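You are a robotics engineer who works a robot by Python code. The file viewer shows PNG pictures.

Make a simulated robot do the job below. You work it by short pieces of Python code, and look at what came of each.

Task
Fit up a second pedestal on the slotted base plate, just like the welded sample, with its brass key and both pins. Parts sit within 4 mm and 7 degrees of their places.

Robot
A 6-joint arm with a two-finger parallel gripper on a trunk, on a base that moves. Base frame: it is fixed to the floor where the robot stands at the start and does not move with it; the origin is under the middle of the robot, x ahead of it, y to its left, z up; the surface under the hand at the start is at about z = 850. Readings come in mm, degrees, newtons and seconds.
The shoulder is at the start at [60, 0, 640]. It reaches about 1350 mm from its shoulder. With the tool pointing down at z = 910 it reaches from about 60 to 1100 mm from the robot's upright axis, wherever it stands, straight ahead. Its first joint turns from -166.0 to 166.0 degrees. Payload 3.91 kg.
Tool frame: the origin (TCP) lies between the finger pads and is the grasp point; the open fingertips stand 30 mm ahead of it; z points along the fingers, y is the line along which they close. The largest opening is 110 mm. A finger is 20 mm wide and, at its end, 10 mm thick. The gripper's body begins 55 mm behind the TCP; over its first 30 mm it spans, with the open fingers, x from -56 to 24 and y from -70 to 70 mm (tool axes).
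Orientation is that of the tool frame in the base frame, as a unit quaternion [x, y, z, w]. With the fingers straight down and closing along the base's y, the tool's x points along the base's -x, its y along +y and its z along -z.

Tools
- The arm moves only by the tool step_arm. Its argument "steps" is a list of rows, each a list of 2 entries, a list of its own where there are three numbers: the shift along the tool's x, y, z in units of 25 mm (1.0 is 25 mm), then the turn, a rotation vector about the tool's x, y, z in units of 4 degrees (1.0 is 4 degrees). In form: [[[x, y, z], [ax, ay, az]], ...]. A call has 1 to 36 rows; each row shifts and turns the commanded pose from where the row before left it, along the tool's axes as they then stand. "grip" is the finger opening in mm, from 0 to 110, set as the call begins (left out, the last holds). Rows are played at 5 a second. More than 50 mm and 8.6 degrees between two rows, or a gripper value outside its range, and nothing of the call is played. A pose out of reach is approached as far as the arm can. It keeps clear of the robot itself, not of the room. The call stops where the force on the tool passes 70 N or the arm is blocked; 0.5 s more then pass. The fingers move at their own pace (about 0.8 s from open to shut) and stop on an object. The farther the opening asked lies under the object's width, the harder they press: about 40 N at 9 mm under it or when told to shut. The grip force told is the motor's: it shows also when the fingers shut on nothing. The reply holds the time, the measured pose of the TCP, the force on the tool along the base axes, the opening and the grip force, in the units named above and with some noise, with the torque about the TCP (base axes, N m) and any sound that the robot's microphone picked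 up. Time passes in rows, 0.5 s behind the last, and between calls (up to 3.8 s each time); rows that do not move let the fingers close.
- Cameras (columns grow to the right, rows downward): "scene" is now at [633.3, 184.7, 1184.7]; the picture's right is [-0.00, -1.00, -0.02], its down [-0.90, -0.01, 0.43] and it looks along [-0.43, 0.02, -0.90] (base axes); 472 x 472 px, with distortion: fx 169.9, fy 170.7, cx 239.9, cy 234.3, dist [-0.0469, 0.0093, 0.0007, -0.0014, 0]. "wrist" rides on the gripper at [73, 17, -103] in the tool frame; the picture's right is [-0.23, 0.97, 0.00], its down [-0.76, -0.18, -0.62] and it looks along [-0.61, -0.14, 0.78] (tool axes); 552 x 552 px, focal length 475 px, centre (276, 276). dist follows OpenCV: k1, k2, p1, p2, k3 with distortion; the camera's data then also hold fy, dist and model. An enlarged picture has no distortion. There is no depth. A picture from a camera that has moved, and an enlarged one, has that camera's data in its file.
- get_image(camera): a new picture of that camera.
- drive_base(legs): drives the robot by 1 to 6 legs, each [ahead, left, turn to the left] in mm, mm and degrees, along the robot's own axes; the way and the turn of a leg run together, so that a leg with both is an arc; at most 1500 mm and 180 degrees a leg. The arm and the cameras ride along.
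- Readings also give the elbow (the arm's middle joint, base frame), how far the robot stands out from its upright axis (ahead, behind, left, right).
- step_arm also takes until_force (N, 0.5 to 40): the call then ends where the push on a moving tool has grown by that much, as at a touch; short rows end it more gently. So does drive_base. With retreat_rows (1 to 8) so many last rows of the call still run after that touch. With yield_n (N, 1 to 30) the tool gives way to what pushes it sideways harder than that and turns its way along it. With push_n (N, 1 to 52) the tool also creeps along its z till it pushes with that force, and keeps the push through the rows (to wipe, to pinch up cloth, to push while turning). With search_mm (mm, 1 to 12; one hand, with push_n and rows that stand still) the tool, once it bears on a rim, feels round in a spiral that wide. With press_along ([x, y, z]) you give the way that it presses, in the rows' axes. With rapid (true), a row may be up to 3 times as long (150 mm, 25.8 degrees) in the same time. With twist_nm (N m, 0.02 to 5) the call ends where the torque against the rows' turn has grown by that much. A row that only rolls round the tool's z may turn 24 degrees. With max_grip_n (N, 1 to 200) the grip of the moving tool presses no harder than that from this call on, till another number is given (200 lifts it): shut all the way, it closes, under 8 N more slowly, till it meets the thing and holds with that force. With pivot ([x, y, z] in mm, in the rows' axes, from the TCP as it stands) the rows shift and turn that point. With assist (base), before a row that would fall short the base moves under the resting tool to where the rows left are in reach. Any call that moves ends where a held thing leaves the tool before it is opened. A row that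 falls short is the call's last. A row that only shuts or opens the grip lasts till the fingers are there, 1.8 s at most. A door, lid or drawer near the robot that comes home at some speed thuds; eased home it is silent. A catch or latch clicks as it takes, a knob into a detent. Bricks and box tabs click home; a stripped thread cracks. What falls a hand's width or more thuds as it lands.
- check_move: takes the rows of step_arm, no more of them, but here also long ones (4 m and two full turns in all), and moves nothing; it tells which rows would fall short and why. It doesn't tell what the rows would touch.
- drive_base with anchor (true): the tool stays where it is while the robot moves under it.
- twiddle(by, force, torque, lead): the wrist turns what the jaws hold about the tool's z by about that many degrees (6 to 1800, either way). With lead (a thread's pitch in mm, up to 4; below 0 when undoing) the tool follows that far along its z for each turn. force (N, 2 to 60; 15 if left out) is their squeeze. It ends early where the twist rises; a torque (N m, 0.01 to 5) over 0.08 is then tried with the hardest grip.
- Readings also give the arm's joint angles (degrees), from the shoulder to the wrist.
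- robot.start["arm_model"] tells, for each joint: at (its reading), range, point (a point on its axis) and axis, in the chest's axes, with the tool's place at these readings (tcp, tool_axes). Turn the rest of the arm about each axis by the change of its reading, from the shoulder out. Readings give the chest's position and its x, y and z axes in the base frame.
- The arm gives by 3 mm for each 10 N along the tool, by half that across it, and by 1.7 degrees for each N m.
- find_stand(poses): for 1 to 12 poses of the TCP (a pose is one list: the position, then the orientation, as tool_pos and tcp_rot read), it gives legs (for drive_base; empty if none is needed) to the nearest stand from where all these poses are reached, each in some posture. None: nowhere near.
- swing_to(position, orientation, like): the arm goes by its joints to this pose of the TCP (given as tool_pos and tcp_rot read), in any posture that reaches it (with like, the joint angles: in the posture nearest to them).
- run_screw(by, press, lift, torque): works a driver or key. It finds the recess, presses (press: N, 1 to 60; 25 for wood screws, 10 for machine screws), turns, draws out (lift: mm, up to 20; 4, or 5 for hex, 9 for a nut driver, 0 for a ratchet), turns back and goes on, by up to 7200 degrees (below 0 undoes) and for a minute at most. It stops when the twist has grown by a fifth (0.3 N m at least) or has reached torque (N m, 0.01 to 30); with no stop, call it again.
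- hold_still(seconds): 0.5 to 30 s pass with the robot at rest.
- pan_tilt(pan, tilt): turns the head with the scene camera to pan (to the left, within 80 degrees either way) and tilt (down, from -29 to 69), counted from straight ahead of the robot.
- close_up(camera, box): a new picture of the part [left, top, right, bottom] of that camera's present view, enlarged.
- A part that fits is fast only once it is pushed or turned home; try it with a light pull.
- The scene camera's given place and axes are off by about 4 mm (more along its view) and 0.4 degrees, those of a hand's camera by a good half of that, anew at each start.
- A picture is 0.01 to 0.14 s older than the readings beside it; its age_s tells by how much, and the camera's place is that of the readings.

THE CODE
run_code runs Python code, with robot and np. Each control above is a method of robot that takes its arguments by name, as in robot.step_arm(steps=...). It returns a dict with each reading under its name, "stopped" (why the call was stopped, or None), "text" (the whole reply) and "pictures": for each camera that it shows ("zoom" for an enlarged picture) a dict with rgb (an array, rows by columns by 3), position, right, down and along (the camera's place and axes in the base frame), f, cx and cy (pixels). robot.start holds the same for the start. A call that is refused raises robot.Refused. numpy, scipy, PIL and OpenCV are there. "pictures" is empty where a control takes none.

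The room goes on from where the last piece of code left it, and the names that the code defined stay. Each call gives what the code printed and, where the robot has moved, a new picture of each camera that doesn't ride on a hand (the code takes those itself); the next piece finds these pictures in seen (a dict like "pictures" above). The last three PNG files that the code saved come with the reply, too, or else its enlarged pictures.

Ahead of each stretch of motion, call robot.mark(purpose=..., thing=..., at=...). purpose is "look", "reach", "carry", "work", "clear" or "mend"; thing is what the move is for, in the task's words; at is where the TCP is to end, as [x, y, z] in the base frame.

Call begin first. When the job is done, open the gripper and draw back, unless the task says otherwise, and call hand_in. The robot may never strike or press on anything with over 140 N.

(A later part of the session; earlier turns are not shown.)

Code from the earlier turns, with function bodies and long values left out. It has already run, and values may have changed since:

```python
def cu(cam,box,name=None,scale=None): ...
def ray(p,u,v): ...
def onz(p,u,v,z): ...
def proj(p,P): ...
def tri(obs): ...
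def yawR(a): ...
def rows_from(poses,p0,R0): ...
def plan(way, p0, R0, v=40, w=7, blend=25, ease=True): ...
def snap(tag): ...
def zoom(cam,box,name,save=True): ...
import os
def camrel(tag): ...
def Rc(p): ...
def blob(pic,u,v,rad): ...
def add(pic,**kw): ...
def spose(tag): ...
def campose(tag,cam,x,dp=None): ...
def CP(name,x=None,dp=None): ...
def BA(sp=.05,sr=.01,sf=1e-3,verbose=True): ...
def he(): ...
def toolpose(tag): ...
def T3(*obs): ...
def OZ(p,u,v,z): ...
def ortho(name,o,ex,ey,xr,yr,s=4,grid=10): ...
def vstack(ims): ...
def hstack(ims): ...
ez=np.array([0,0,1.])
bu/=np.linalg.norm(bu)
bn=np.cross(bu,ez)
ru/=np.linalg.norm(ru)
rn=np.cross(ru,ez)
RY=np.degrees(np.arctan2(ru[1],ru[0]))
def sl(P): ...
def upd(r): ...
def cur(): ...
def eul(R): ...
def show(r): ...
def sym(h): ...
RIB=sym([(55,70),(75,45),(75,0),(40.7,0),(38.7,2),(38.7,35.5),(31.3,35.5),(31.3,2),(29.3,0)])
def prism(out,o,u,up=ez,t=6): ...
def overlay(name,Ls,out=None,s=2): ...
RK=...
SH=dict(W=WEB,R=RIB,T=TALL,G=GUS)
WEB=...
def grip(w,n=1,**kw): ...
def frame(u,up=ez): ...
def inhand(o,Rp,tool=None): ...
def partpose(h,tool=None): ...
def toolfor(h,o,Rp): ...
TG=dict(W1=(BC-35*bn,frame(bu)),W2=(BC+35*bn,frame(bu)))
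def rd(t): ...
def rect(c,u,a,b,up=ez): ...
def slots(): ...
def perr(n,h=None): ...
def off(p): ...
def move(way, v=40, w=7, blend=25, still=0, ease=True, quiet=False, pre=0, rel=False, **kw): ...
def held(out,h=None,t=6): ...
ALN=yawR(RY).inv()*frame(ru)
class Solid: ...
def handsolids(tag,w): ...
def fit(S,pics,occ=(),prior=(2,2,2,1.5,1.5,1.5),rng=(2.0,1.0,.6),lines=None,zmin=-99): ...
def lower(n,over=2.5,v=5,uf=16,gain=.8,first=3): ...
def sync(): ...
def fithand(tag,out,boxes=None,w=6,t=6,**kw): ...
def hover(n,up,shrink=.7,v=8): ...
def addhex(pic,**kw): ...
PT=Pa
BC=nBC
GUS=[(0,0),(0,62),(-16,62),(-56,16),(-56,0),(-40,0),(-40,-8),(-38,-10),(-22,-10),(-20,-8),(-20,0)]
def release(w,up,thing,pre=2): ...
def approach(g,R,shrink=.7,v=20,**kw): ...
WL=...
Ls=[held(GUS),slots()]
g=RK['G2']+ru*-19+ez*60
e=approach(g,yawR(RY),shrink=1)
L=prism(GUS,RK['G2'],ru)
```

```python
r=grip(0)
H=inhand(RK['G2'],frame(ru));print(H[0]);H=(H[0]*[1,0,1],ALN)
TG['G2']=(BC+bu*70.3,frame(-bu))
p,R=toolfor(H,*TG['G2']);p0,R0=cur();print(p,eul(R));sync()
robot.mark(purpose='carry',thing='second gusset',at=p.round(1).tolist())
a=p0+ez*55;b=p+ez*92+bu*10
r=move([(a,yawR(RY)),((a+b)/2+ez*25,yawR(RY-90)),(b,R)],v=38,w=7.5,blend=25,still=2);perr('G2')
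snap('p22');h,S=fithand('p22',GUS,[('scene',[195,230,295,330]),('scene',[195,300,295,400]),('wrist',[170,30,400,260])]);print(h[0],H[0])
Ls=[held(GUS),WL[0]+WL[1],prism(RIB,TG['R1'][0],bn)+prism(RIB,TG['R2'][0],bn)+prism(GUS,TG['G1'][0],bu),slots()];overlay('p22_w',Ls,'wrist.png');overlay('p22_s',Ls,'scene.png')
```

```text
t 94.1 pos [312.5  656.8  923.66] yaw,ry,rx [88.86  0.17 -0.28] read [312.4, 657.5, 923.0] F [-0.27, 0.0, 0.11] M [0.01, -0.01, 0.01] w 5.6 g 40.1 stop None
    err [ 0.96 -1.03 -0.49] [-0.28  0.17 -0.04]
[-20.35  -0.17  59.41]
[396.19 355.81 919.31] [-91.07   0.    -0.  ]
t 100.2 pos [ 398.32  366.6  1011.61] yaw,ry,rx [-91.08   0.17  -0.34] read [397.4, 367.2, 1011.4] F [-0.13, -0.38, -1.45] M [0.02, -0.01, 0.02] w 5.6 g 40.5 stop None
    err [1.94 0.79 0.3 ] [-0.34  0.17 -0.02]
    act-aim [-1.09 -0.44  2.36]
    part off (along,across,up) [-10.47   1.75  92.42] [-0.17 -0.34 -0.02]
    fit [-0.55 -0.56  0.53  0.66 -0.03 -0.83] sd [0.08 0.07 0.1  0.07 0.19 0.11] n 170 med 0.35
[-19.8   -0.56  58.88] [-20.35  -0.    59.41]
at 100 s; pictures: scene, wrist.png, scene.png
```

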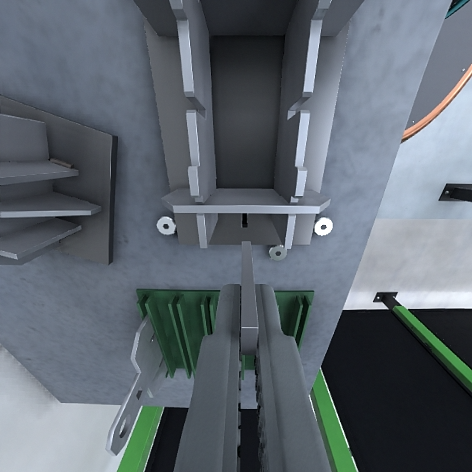

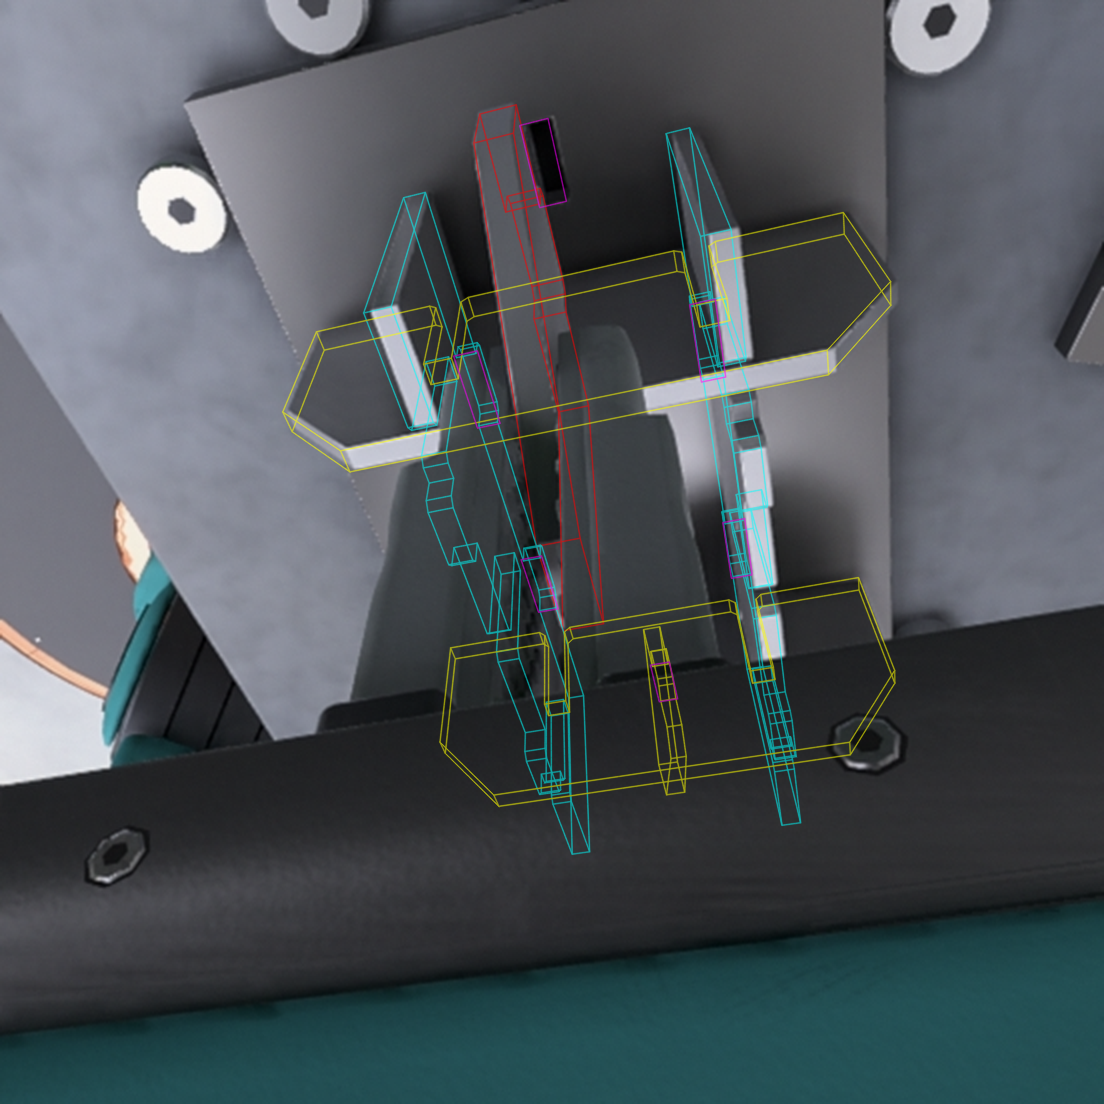

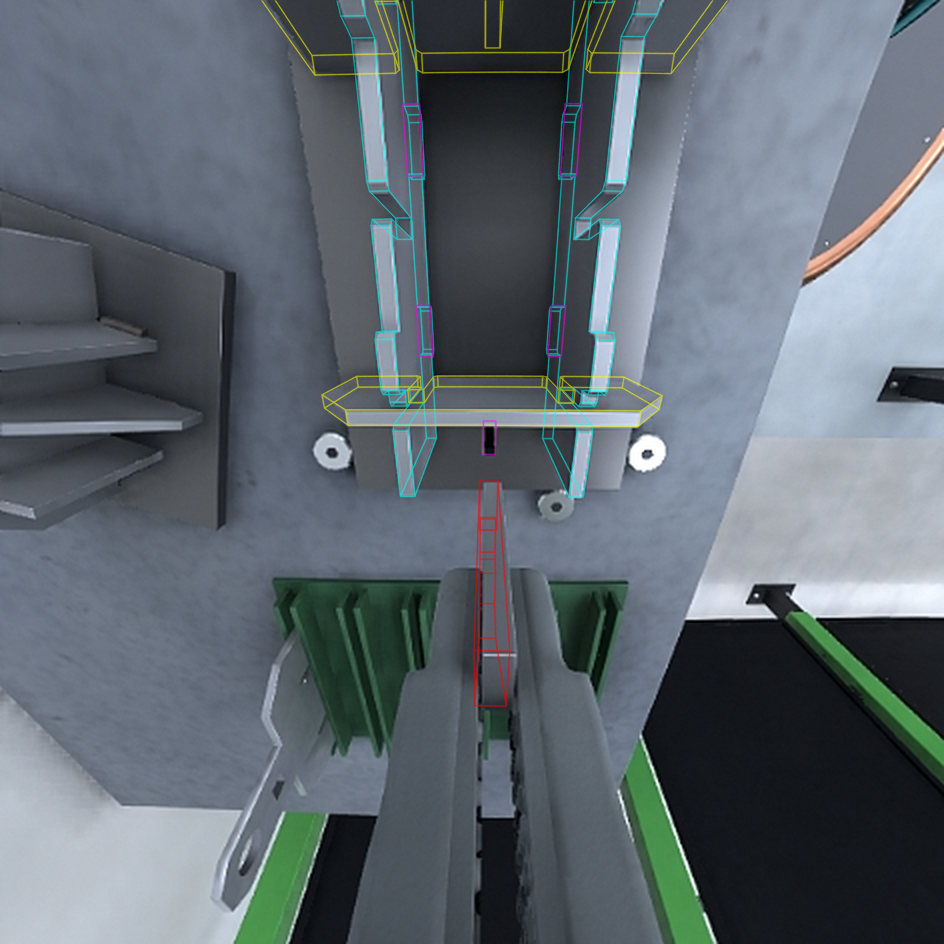

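```python
hs=handsolids('p22',6)
S1=fit(Solid(GUS,*partpose(H)),['p22_h0','p22_h1'],hs,prior=(2,2,2,.03,.03,.03))
S2=fit(Solid(GUS,*partpose(H)),['p22_h2'],hs,prior=(2,2,.1,.03,.03,.03))
zoom('wrist',[130,70,460,400],'p22_a',False);zoom('scene',[160,100,330,270],'p22_b',False)
ASM={n:Solid(SH[n[0]],*TG[n]) for n in['W1','W2','R1','R2']}
for n in ['W1','W2','R1']:
    oc=hs+[S2]+[ASM[m] for m in ASM if m!=n]
    print(n);fit(ASM[n],['p22_a'],oc,prior=(2,2,.03,.03,.03,.03),zmin=3);fit(ASM[n],['p22_b'],oc,prior=(2,2,.03,.03,.03,.03),zmin=3)
overlay('p22_h2',[S2.lines(),slots()]);overlay('p22_h0',[S1.lines(),slots()]);overlay('p22_b',[S1.lines(),slots()])
```

```text
fit [-0.77 -1.2   0.39 -0.   -0.    0.  ] sd [0.15 0.04 0.12 0.03 0.03 0.03] n 84 med 0.16
    fit [-0.35 -0.06 -0.    0.01 -0.   -0.01] sd [0.08 0.04 0.1  0.03 0.03 0.03] n 96 med 0.21
W1
    fit [ 0.2  -1.44 -0.    0.   -0.    0.  ] sd [0.1  0.08 0.03 0.03 0.03 0.03] n 52 med 0.14
    fit [ 0.52  0.2  -0.26  0.01  0.01 -0.23] sd [0.05 0.07 0.18 0.03 0.04 0.05] n 247 med 0.51
W2
    fit [ 0.1  -1.17  0.   -0.01  0.   -0.23] sd [0.09 0.06 0.03 0.03 0.03 0.04] n 245 med 0.33
    fit [ 0.27  0.1  -0.   -0.11  0.01 -0.27] sd [0.06 0.11 0.03 0.09 0.04 0.04] n 237 med 0.38
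R1
    fit [ 1.49  0.19  0.   -0.02  0.   -0.02] sd [0.05 0.07 0.03 0.05 0.03 0.04] n 126 med 0.49
    fit [ 0.15  0.66 -0.    0.22  0.   -0.03] sd [0.04 0.08 0.03 0.09 0.03 0.04] n 151 med 0.26
at 100 s; pictures: p22_h2.png, p22_h0.png, p22_b.png
```

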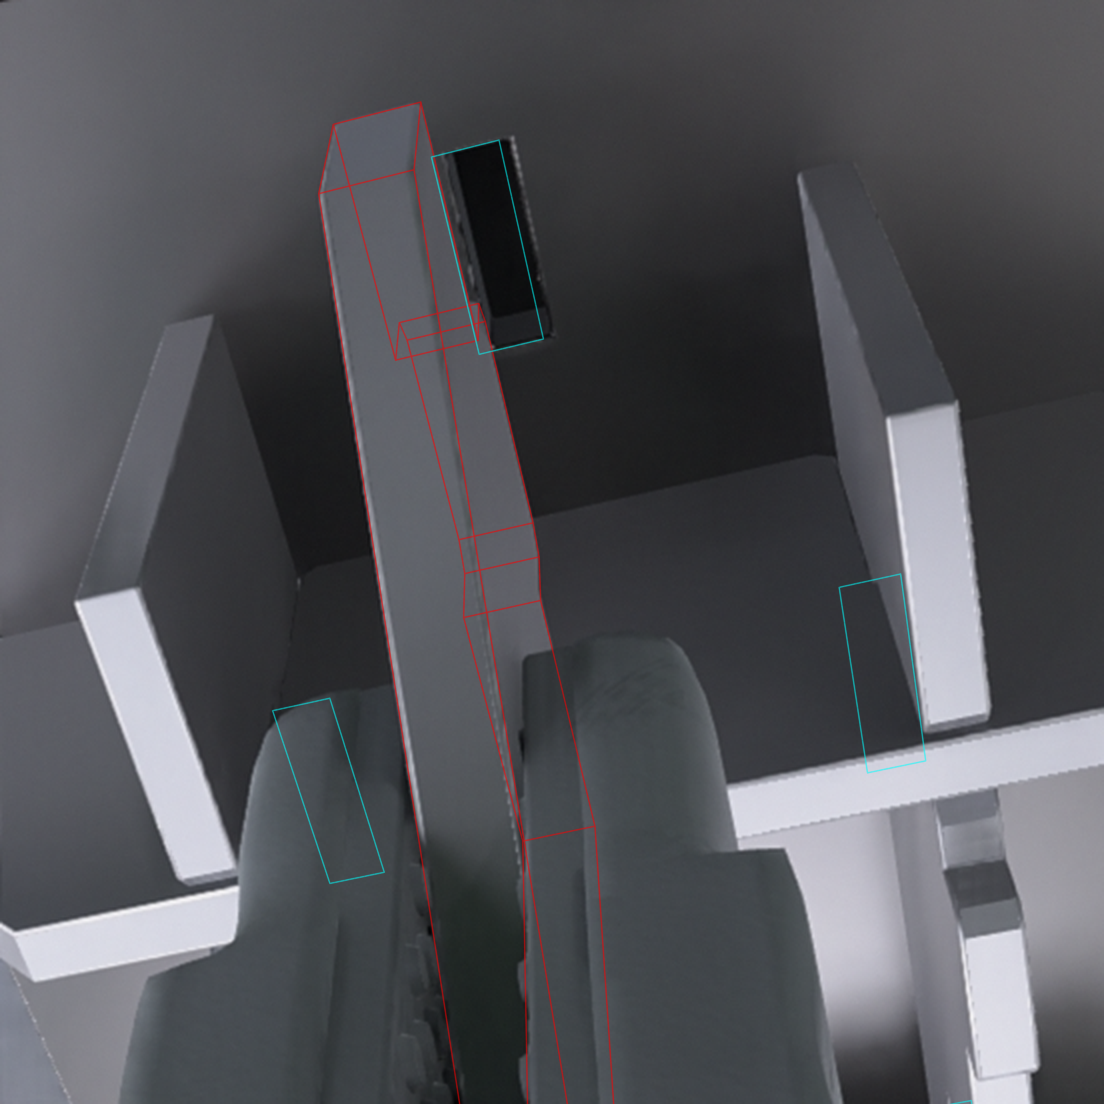

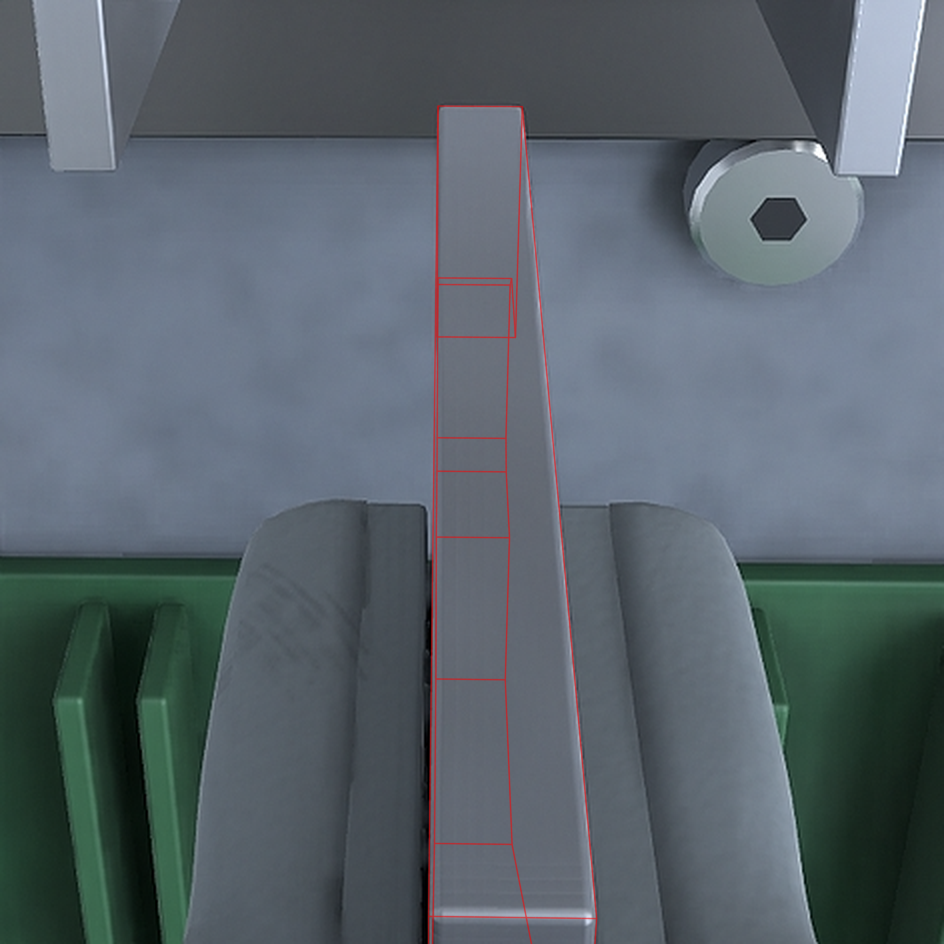

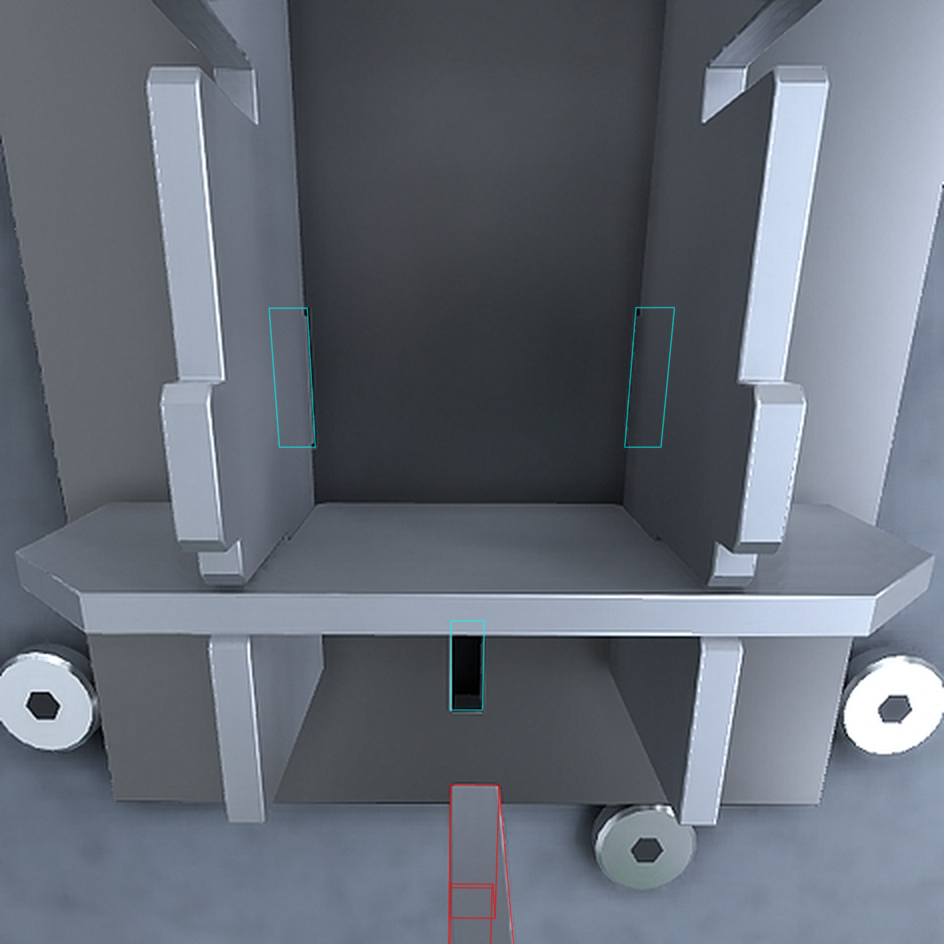

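```python
H=(inhand(S1.o,S1.R)[0],ALN);TG['G2']=(BC+bu*70.5+bn*.1,frame(-bu))
p,R=toolfor(H,*TG['G2']);d=TG['G2'][0]-partpose(H)[0]
r=move([(cur()[0]+d+ez*14+bu*2.3+bn*.3,R)],v=25,rel=True,still=1);e=perr('G2')
if abs(e[1])>=1.0 or abs(e[0])>2.5: e=hover('G2',12,shrink=1.1)
if abs(e[1])<1.0 and abs(e[0])<2.5: e=lower('G2',gain=.55,first=1.5,v=2.5,uf=7,over=2)
snap('p23');Ls=[held(GUS),slots()];overlay('p23_s',Ls,'scene.png')
```

```text
t 101.7 pos [400.32 357.68 930.63] yaw,ry,rx [-91.1    0.21   0.1 ] read [399.7, 356.1, 930.3] F [0.8, 0.2, -1.5] M [0.02, 0.0, -0.02] w 5.6 g 40.4 stop None
    err [ 2.31 -0.18 -2.16] [ 0.1   0.21 -0.03]
    act-aim [ 1.22 -0.62  0.2 ]
    part off (along,across,up) [-2.62  2.56 11.69] [-0.21  0.1  -0.03]
t 102.5 pos [398.51 355.98 931.23] yaw,ry,rx [-91.09   0.21   0.1 ] read [397.9, 357.3, 930.7] F [-0.6, -0.3, -1.5] M [0.0, 0.01, -0.02] w 5.6 g 39.9 stop None
    err [0.02 0.1  0.29] [ 0.1   0.21 -0.02]
    act-aim [ 1.24 -0.52  0.49]
    part off (along,across,up) [-0.88  0.79 12.29] [-0.21  0.1  -0.02]
t 104.3 pos [397.09 355.09 925.57] yaw,ry,rx [-91.1    0.09  -0.2 ] read [396.2, 355.5, 925.0] F [1.5, -2.0, -1.6] M [-0.16, -0.11, 0.03] w 5.6 g 40.1 stop stopped in row 7: the force on the tool changed by as much as was asked; the commanded pose now lies on the row's line, as far along as the tool got
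    err [-0.97 -0.42  8.63] [-0.2   0.09 -0.03]
    ["stopped in row 7: the force on the tool changed by as much as was asked; the commanded pose now lies on the row's line, as far along as the tool got"]
    act-aim [ 0.27 -0.94  9.12]
    part off (along,across,up) [ 0.35 -0.48  6.73] [-0.09 -0.21 -0.03]
at 104 s; pictures: scene, wrist.png, scene.png
```

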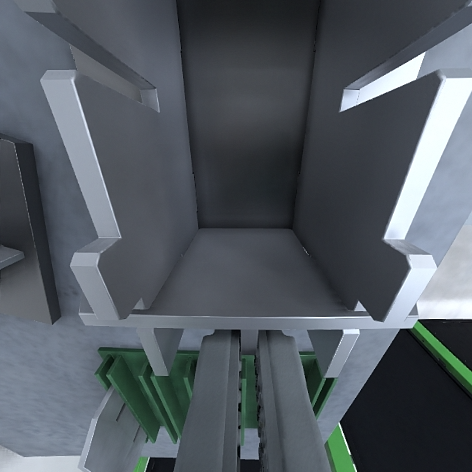

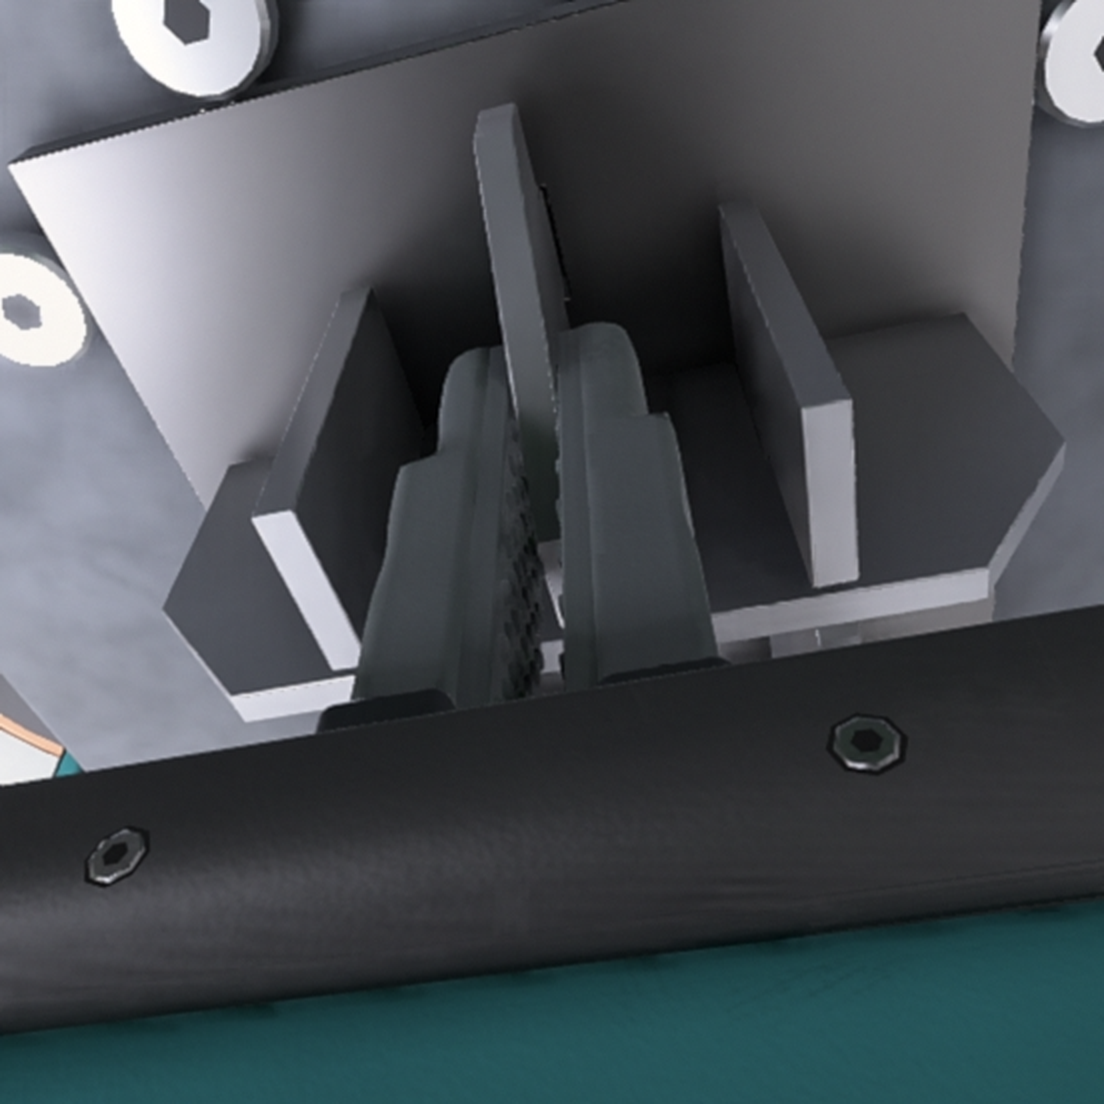

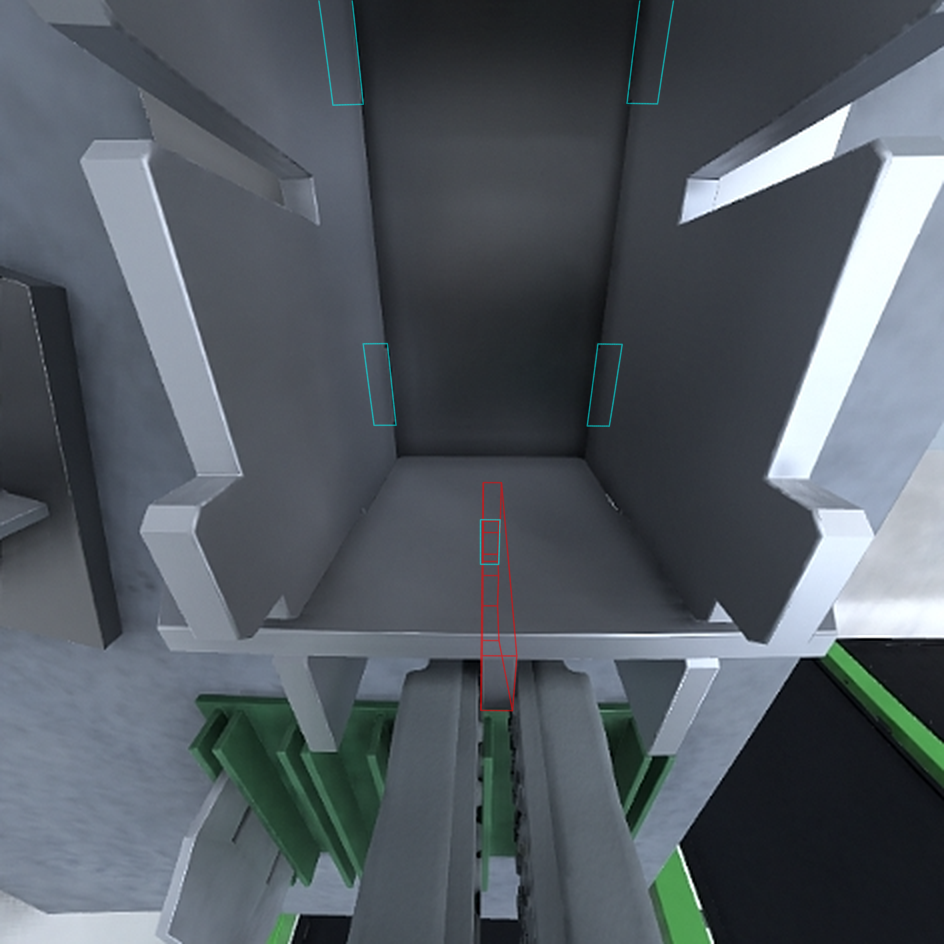

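```python
r=move([(cur()[0]+[.3,-.3,-8.7],R)],v=2.2,ease=False,rel=True,until_force=14,still=2);e=perr('G2')
snap('p24');os.remove('scene.png')
for n in PT:
    if n[0] in 'CP' and len(n)>1:print(n,PT[n])
zc=np.mean([PT[n][2] for n in['C1h','C1s','C1t','C2h','C2s']])
for n,l in dict(c1=[(79,304),(276,308),(269,680),(98,678)],c2=[(438,312),(636,317),(580,688),(411,685)],s=[(135,366),(221,368),(221,399),(136,397)],h=[(160,507),(201,507)]).items():print(n,[OZ('p1_tr',u,v,zc).round(1).tolist() for u,v in l])
```

```text
t 105.7 pos [397.16 354.59 919.14] yaw,ry,rx [-91.1    0.15   0.27] read [396.3, 354.3, 919.3] F [0.7, -0.66, 1.13] M [0.09, -0.03, -0.01] w 5.6 g 40.0 stop None
    err [-0.24 -0.19  2.27] [ 0.27  0.15 -0.03]
    act-aim [-3.29 -1.45  4.35]
    part off (along,across,up) [ 0.35 -0.48  0.13] [-0.15  0.27 -0.03]
C1h [360.18  30.77 875.08]
C1s [394.9   30.09 874.84]
C1t [325.22  31.49 875.23]
C2a [412.89 -84.27 875.32]
C2b [413.82 -35.14 875.59]
C2h [358.29 -59.2  875.06]
C2s [393.73 -59.52 875.55]
P1 [ 387.33 -129.4   901.26]
c1 [[415.4, 54.0, 875.2], [414.5, 4.8, 875.2], [305.4, 6.9, 875.2], [305.6, 56.6, 875.2]]
c2 [[413.6, -35.5, 875.2], [412.5, -84.7, 875.2], [303.4, -83.1, 875.2], [304.0, -34.2, 875.2]]
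s [[399.4, 40.8, 875.2], [399.0, 18.9, 875.2], [390.7, 19.0, 875.2], [391.2, 41.0, 875.2]]
h [[360.1, 36.2, 875.2], [360.1, 25.1, 875.2]]
at 106 s; pictures: scene, wrist.png
```

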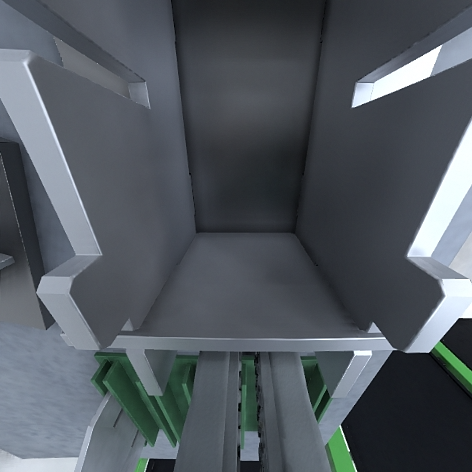

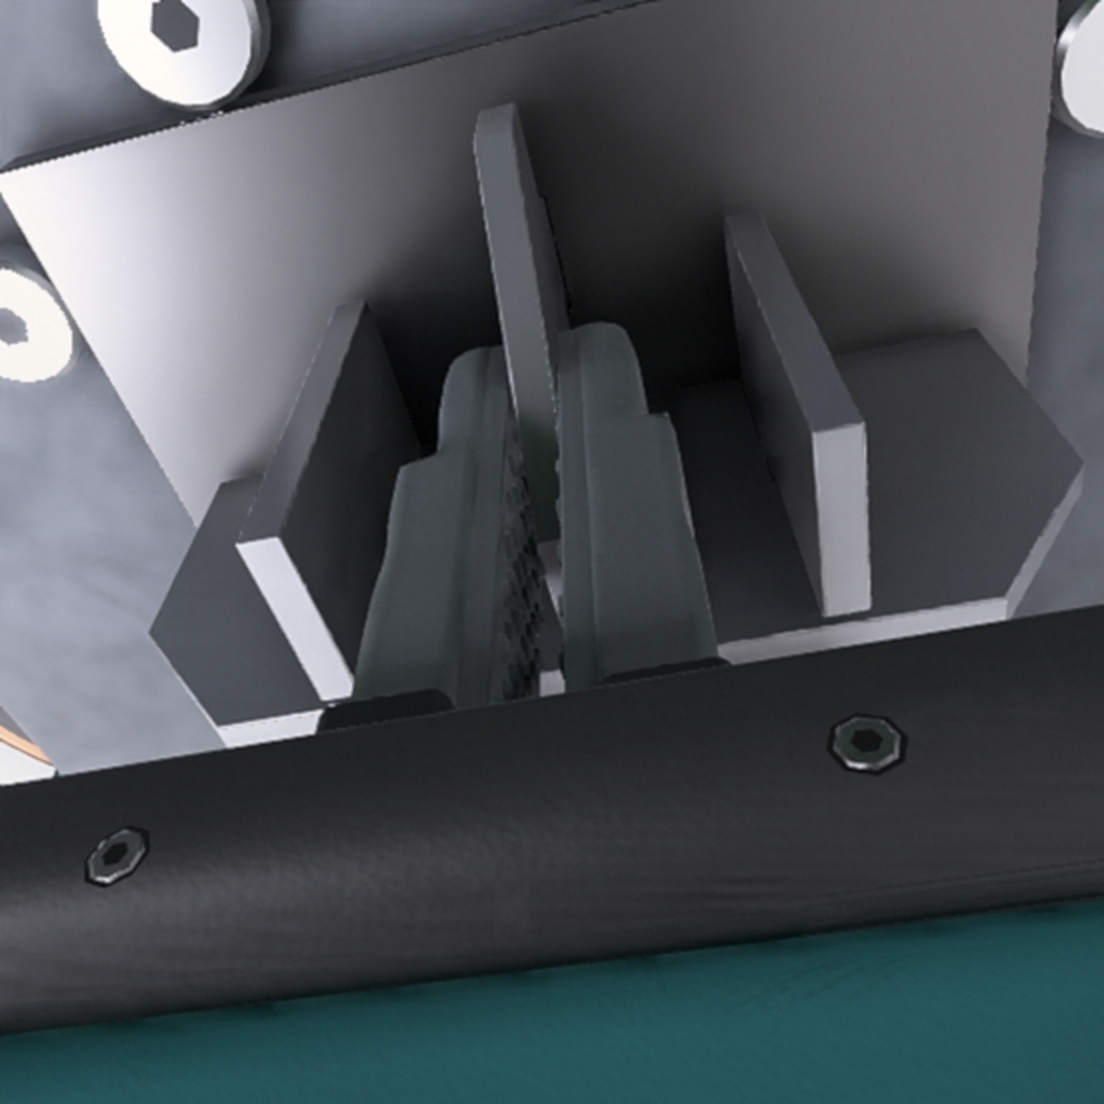

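```python
r=release(18,64,'second gusset')
cu_=np.array([1,-.0185,0]);cu_/=np.linalg.norm(cu_);CY=np.degrees(np.arctan2(cu_[1],cu_[0]))
RK['C1']=np.array([360.1,30.75,865.2]);RK['C2']=np.array([358.4,-59.2,865.2])
g=RK['C1']+ez*31
robot.mark(purpose='reach',thing='first cap plate',at=g.round(1).tolist())
r=move([(g+ez*95,yawR(CY)),(g+ez*35,yawR(CY))],v=40,blend=30,still=1,grip=70)
CAP=[(-55,0),(55,0),(55,10),(-55,10)]
def circle(c,r,n=12,u=np.array([1.,0,0]),v=np.array([0,1.,0])):
    P=[c+r*(np.cos(a)*u+np.sin(a)*v)/np.cos(np.pi/n)**.7 for a in np.arange(n)*2*np.pi/n];return [(P[i],P[(i+1)%n]) for i in range(n)]
ex=np.array([1.,0,0]);ey=np.array([0,1.,0])
CAPL=prism(CAP,np.zeros(3),ex,ez,50)+rect(np.array([35,0,10.]),ey,21.8,8.1)+rect(np.array([-35,0,10.]),ey,21.8,8.1)+circle(np.array([0,0,10.]),5.55)
def put(L,o,R): return [(o+R.apply(a),o+R.apply(b)) for a,b in L]
snap('p25');Ls=[put(CAPL,RK[n],frame(cu_)) for n in['C1','C2']];overlay('p25_w',Ls,'wrist.png');overlay('p25_s',Ls,'scene.png')
```

```text
t 107.7 pos [396.63 353.46 983.58] yaw,ry,rx [-91.11   0.2    0.23] read [396.2, 352.8, 982.2] F [0.5, -0.4, 0.0] M [-0.02, 0.0, 0.01] w 18.4 g 0.0 stop None
    err [-0.53 -1.13 -2.05] [ 0.23  0.2  -0.04]
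    act-aim [-3.82 -2.58  2.29]
t 112.2 pos [363.13  33.12 931.69] yaw,ry,rx [-1.06  0.23  0.02] read [362.3, 32.0, 931.5] F [0.5, 0.4, -0.1] M [0.0, 0.02, -0.02] w 70.2 g 0.1 stop None
    err [3.03 2.37 0.49] [0.02 0.23 0.  ]
    act-aim [-0.03  1.1   2.57]
at 112 s; pictures: scene, wrist.png, scene.png
```

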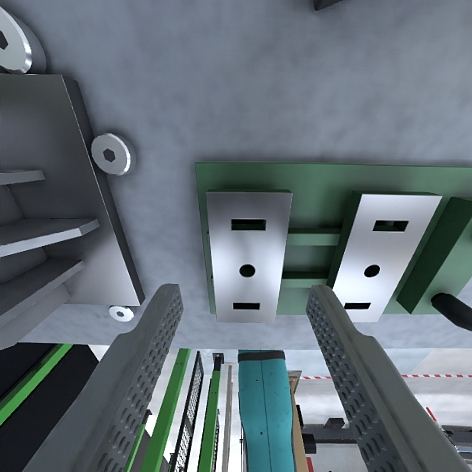

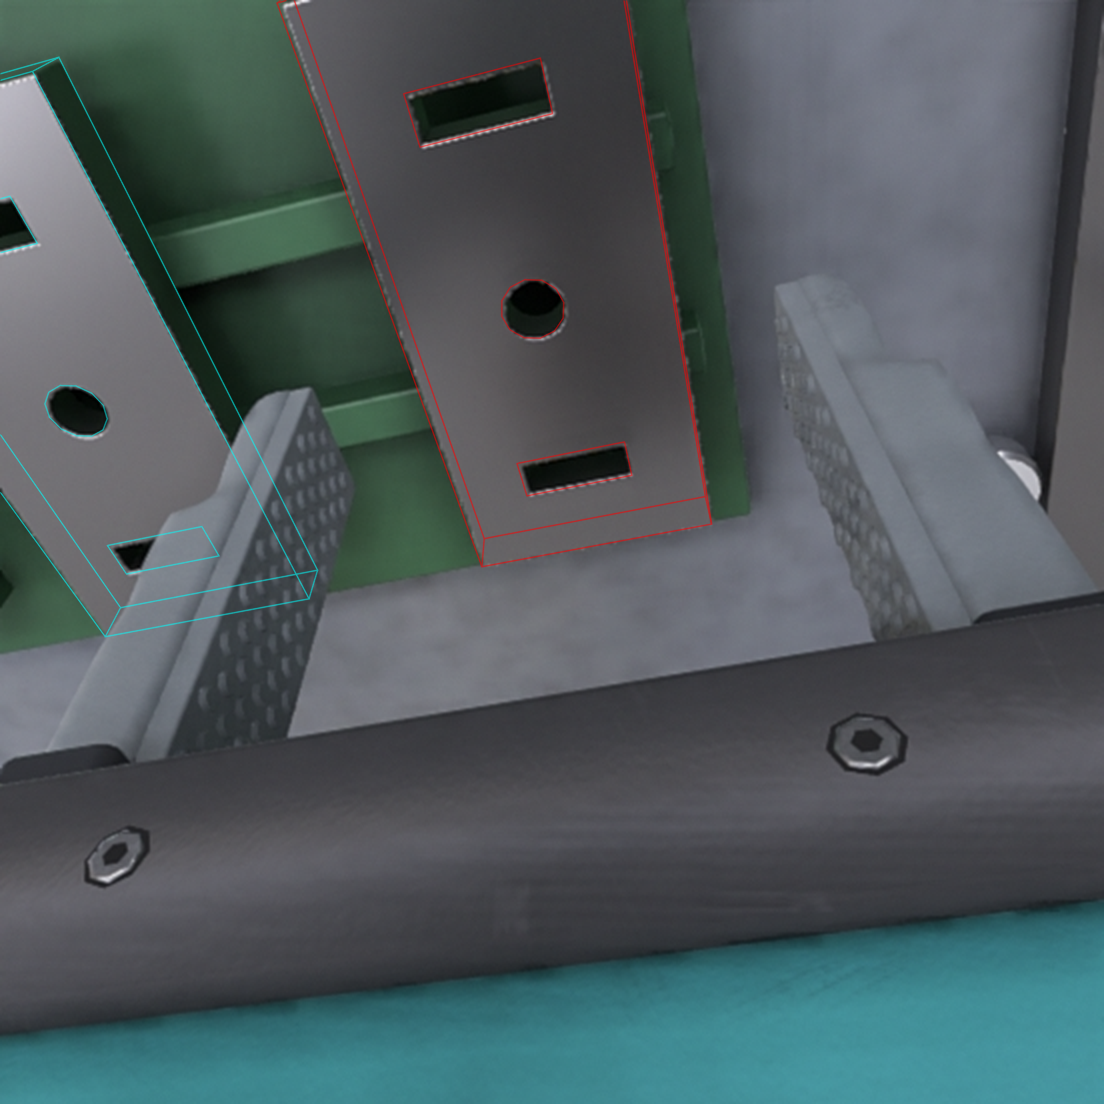

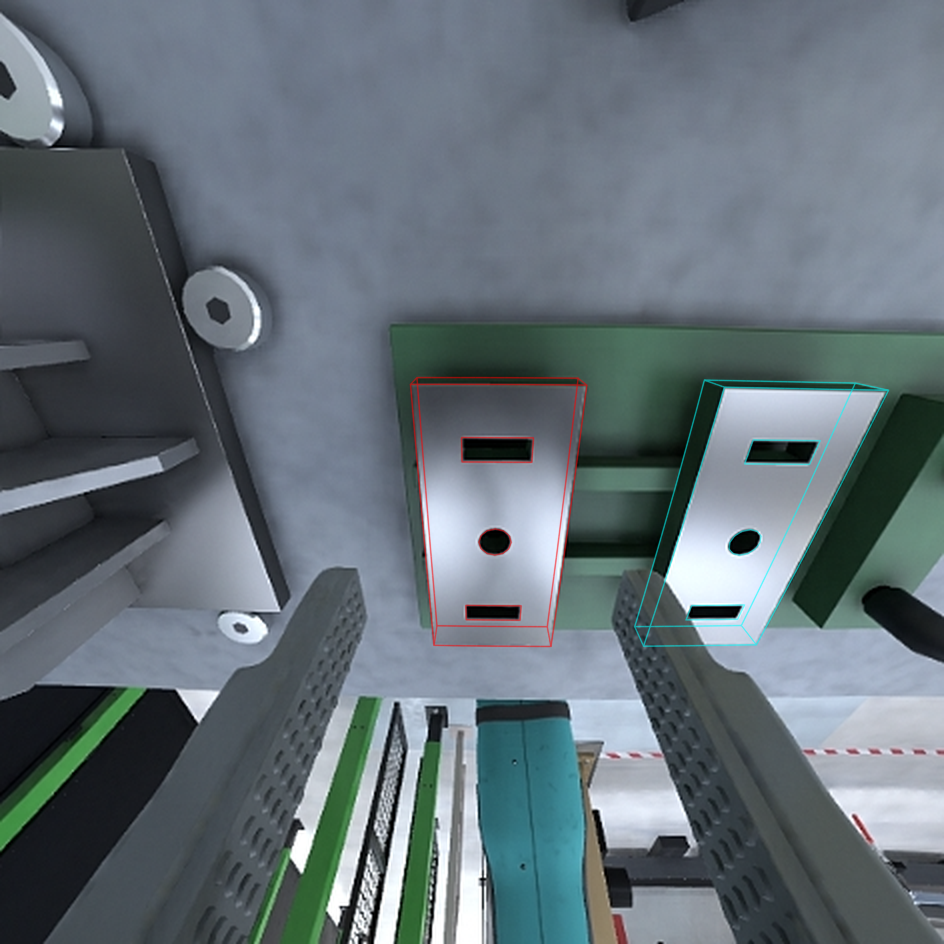

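```python
zoom('scene',[20,170,130,280],'p25_g',False)
TG['C1']=(BC+bu*46.35+ez*69.8+bn*.1,frame(bn));TG['C2']=(BC-bu*45.65+ez*69.8,frame(bn))
g=RK['C1']+ez*30.7
e=approach(g,yawR(CY),shrink=1.2)
r=grip(0)
ALC=yawR(0).inv()*frame(ex)
H=inhand(RK['C1'],frame(cu_));print(H[0]);H=(H[0]*[1,0,1],ALC)
p,R=toolfor(H,*TG['C1']);p0,R0=cur();print(p,eul(R));sync()
robot.mark(purpose='carry',thing='first cap plate',at=p.round(1).tolist())
r=move([(p0+ez*100+ey*10,yawR(CY)),(p+ez*38,R),(p+ez*16,R)],v=36,blend=30,still=2);perr('C1')
snap('p26')
CB=[('scene',[170,170,330,330]),('scene',[180,270,310,400])]
h,S=fithand('p26',CAP,CB,w=50,t=50,lines=CAPL);print(h[0],H[0])
Ls=[put(CAPL,S.o,S.R),WL[0]+WL[1]];overlay('p26_w',Ls,'wrist.png');overlay('p26_s',Ls,'scene.png');overlay('p26_h0',Ls)
```

```text
t 113.4 pos [358.82  31.22 895.01] yaw,ry,rx [-1.05  0.25  0.03] read [358.2, 30.4, 894.9] F [-0.5, -0.5, -0.2] M [-0.02, 0.02, 0.02] w 70.2 g 0.1 stop None
    err [-2.23 -0.27 -0.89] [0.03 0.25 0.01]
    act-aim [-2.26  0.83  1.68]
    off in tool axes [1.29 0.44 0.89]
t 114.6 pos [358.67  31.11 894.42] yaw,ry,rx [-1.05  0.17  0.03] read [358.1, 30.1, 894.6] F [0.02, -0.01, 0.1] M [0.02, 0.05, -0.01] w 49.5 g 40.0 stop None
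    err [-2.38 -0.38 -1.48] [0.03 0.17 0.01]
[-1.53 -0.34 29.22]
[393.94 311.54 958.92] [-1.07  0.   -0.  ]
t 117.9 pos [392.9  309.7  973.97] yaw,ry,rx [-1.05  0.13 -0.  ] read [392.8, 309.3, 973.7] F [0.27, 0.25, -4.39] M [0.03, -0.03, 0.01] w 49.5 g 39.9 stop None
    err [-1.04 -1.85 -0.95] [-0.    0.13  0.02]
    act-aim [-4.14 -3.14  1.15]
    part off (along,across,up) [-1.08 -1.87 15.05] [-0.    0.13  0.02]
    fit [-0.08 -0.21 -0.5   0.11 -0.16 -0.08] sd [0.05 0.04 0.06 0.19 0.06 0.07] n 252 med 0.49
[-1.44 -0.21 29.72] [-1.53 -0.   29.22]
at 118 s; pictures: scene, wrist.png, scene.png, p26_h0.png
```

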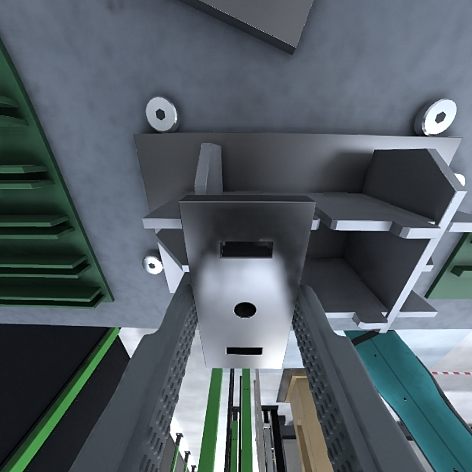

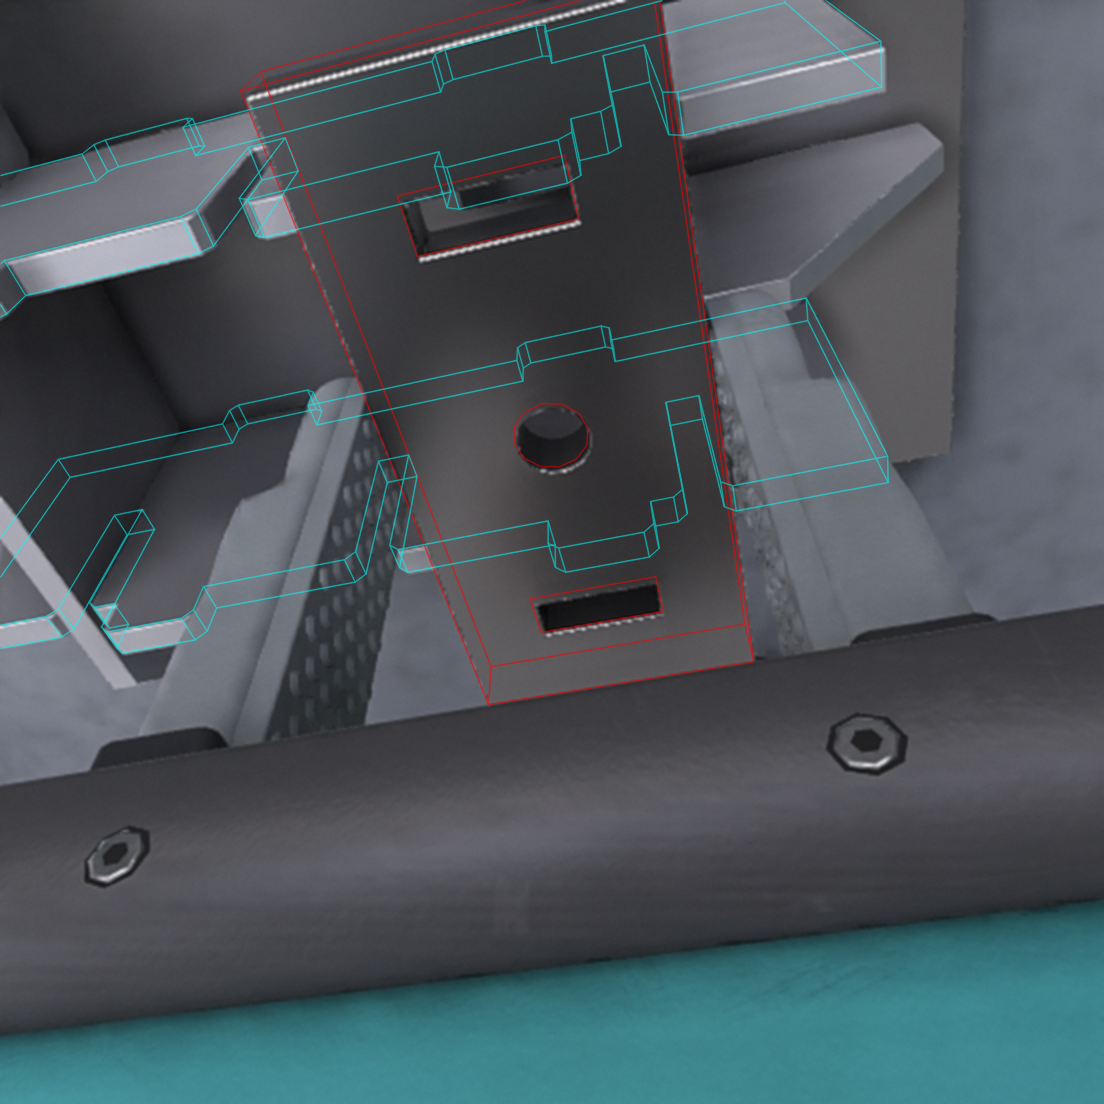

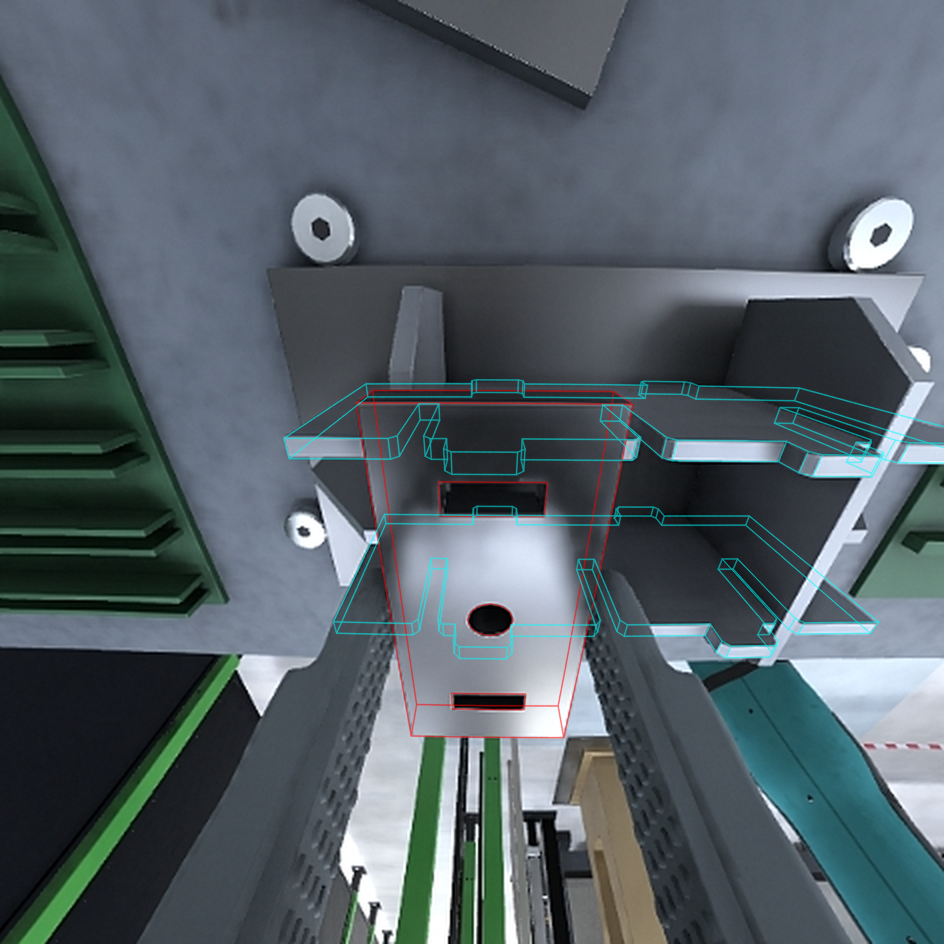

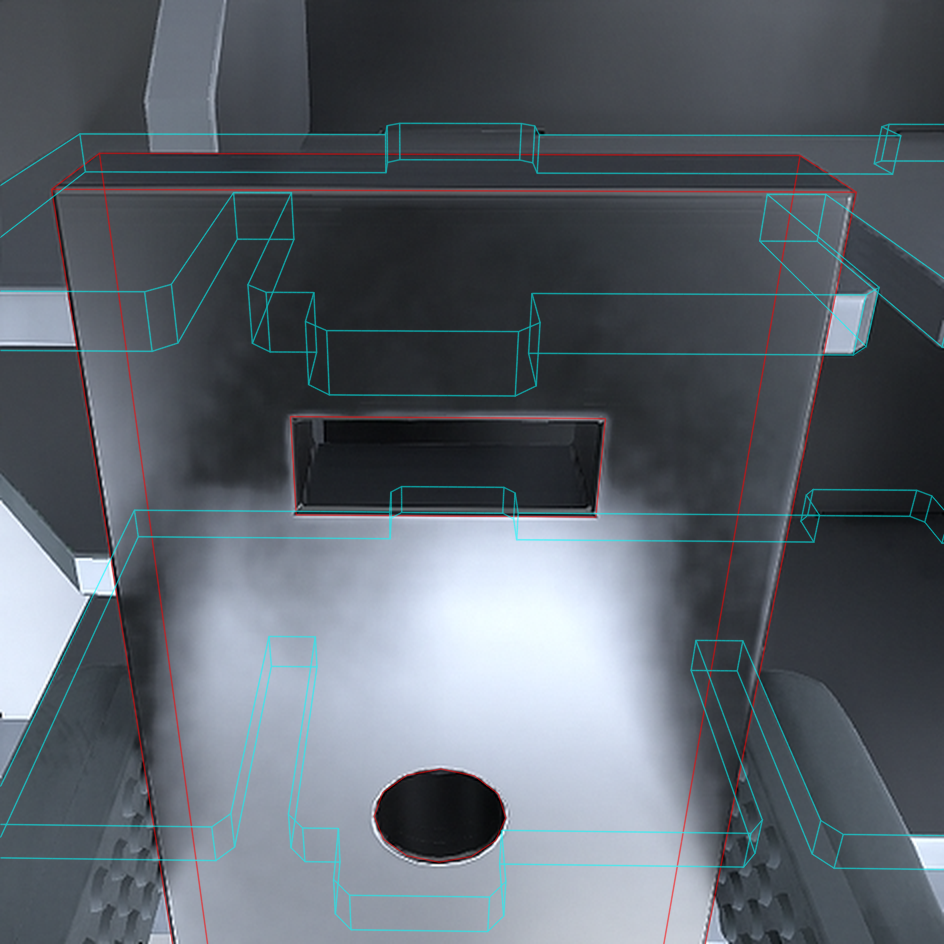

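```python
H=(h[0],ALC)
e=lower('C1',gain=.6,first=2,v=2.5,uf=12,over=2.5)
snap('p27');Ls=[put(CAPL,*TG['C1']),WL[0]+WL[1]];overlay('p27_s',Ls,'scene.png')
```

```text
t 120.2 pos [393.96 312.44 959.54] yaw,ry,rx [-1.05  0.19 -0.24] read [393.4, 312.4, 959.1] F [0.15, -5.88, -2.01] M [-0.11, 0.03, -0.03] w 49.5 g 40.2 stop None
    err [0.34 1.52 2.61] [-0.24  0.19  0.02]
    act-aim [-3.8  -1.63  3.76]
    part off (along,across,up) [-0.18  0.57  0.11] [-0.24  0.18  0.02]
at 120 s; pictures: scene, wrist.png, scene.png
```

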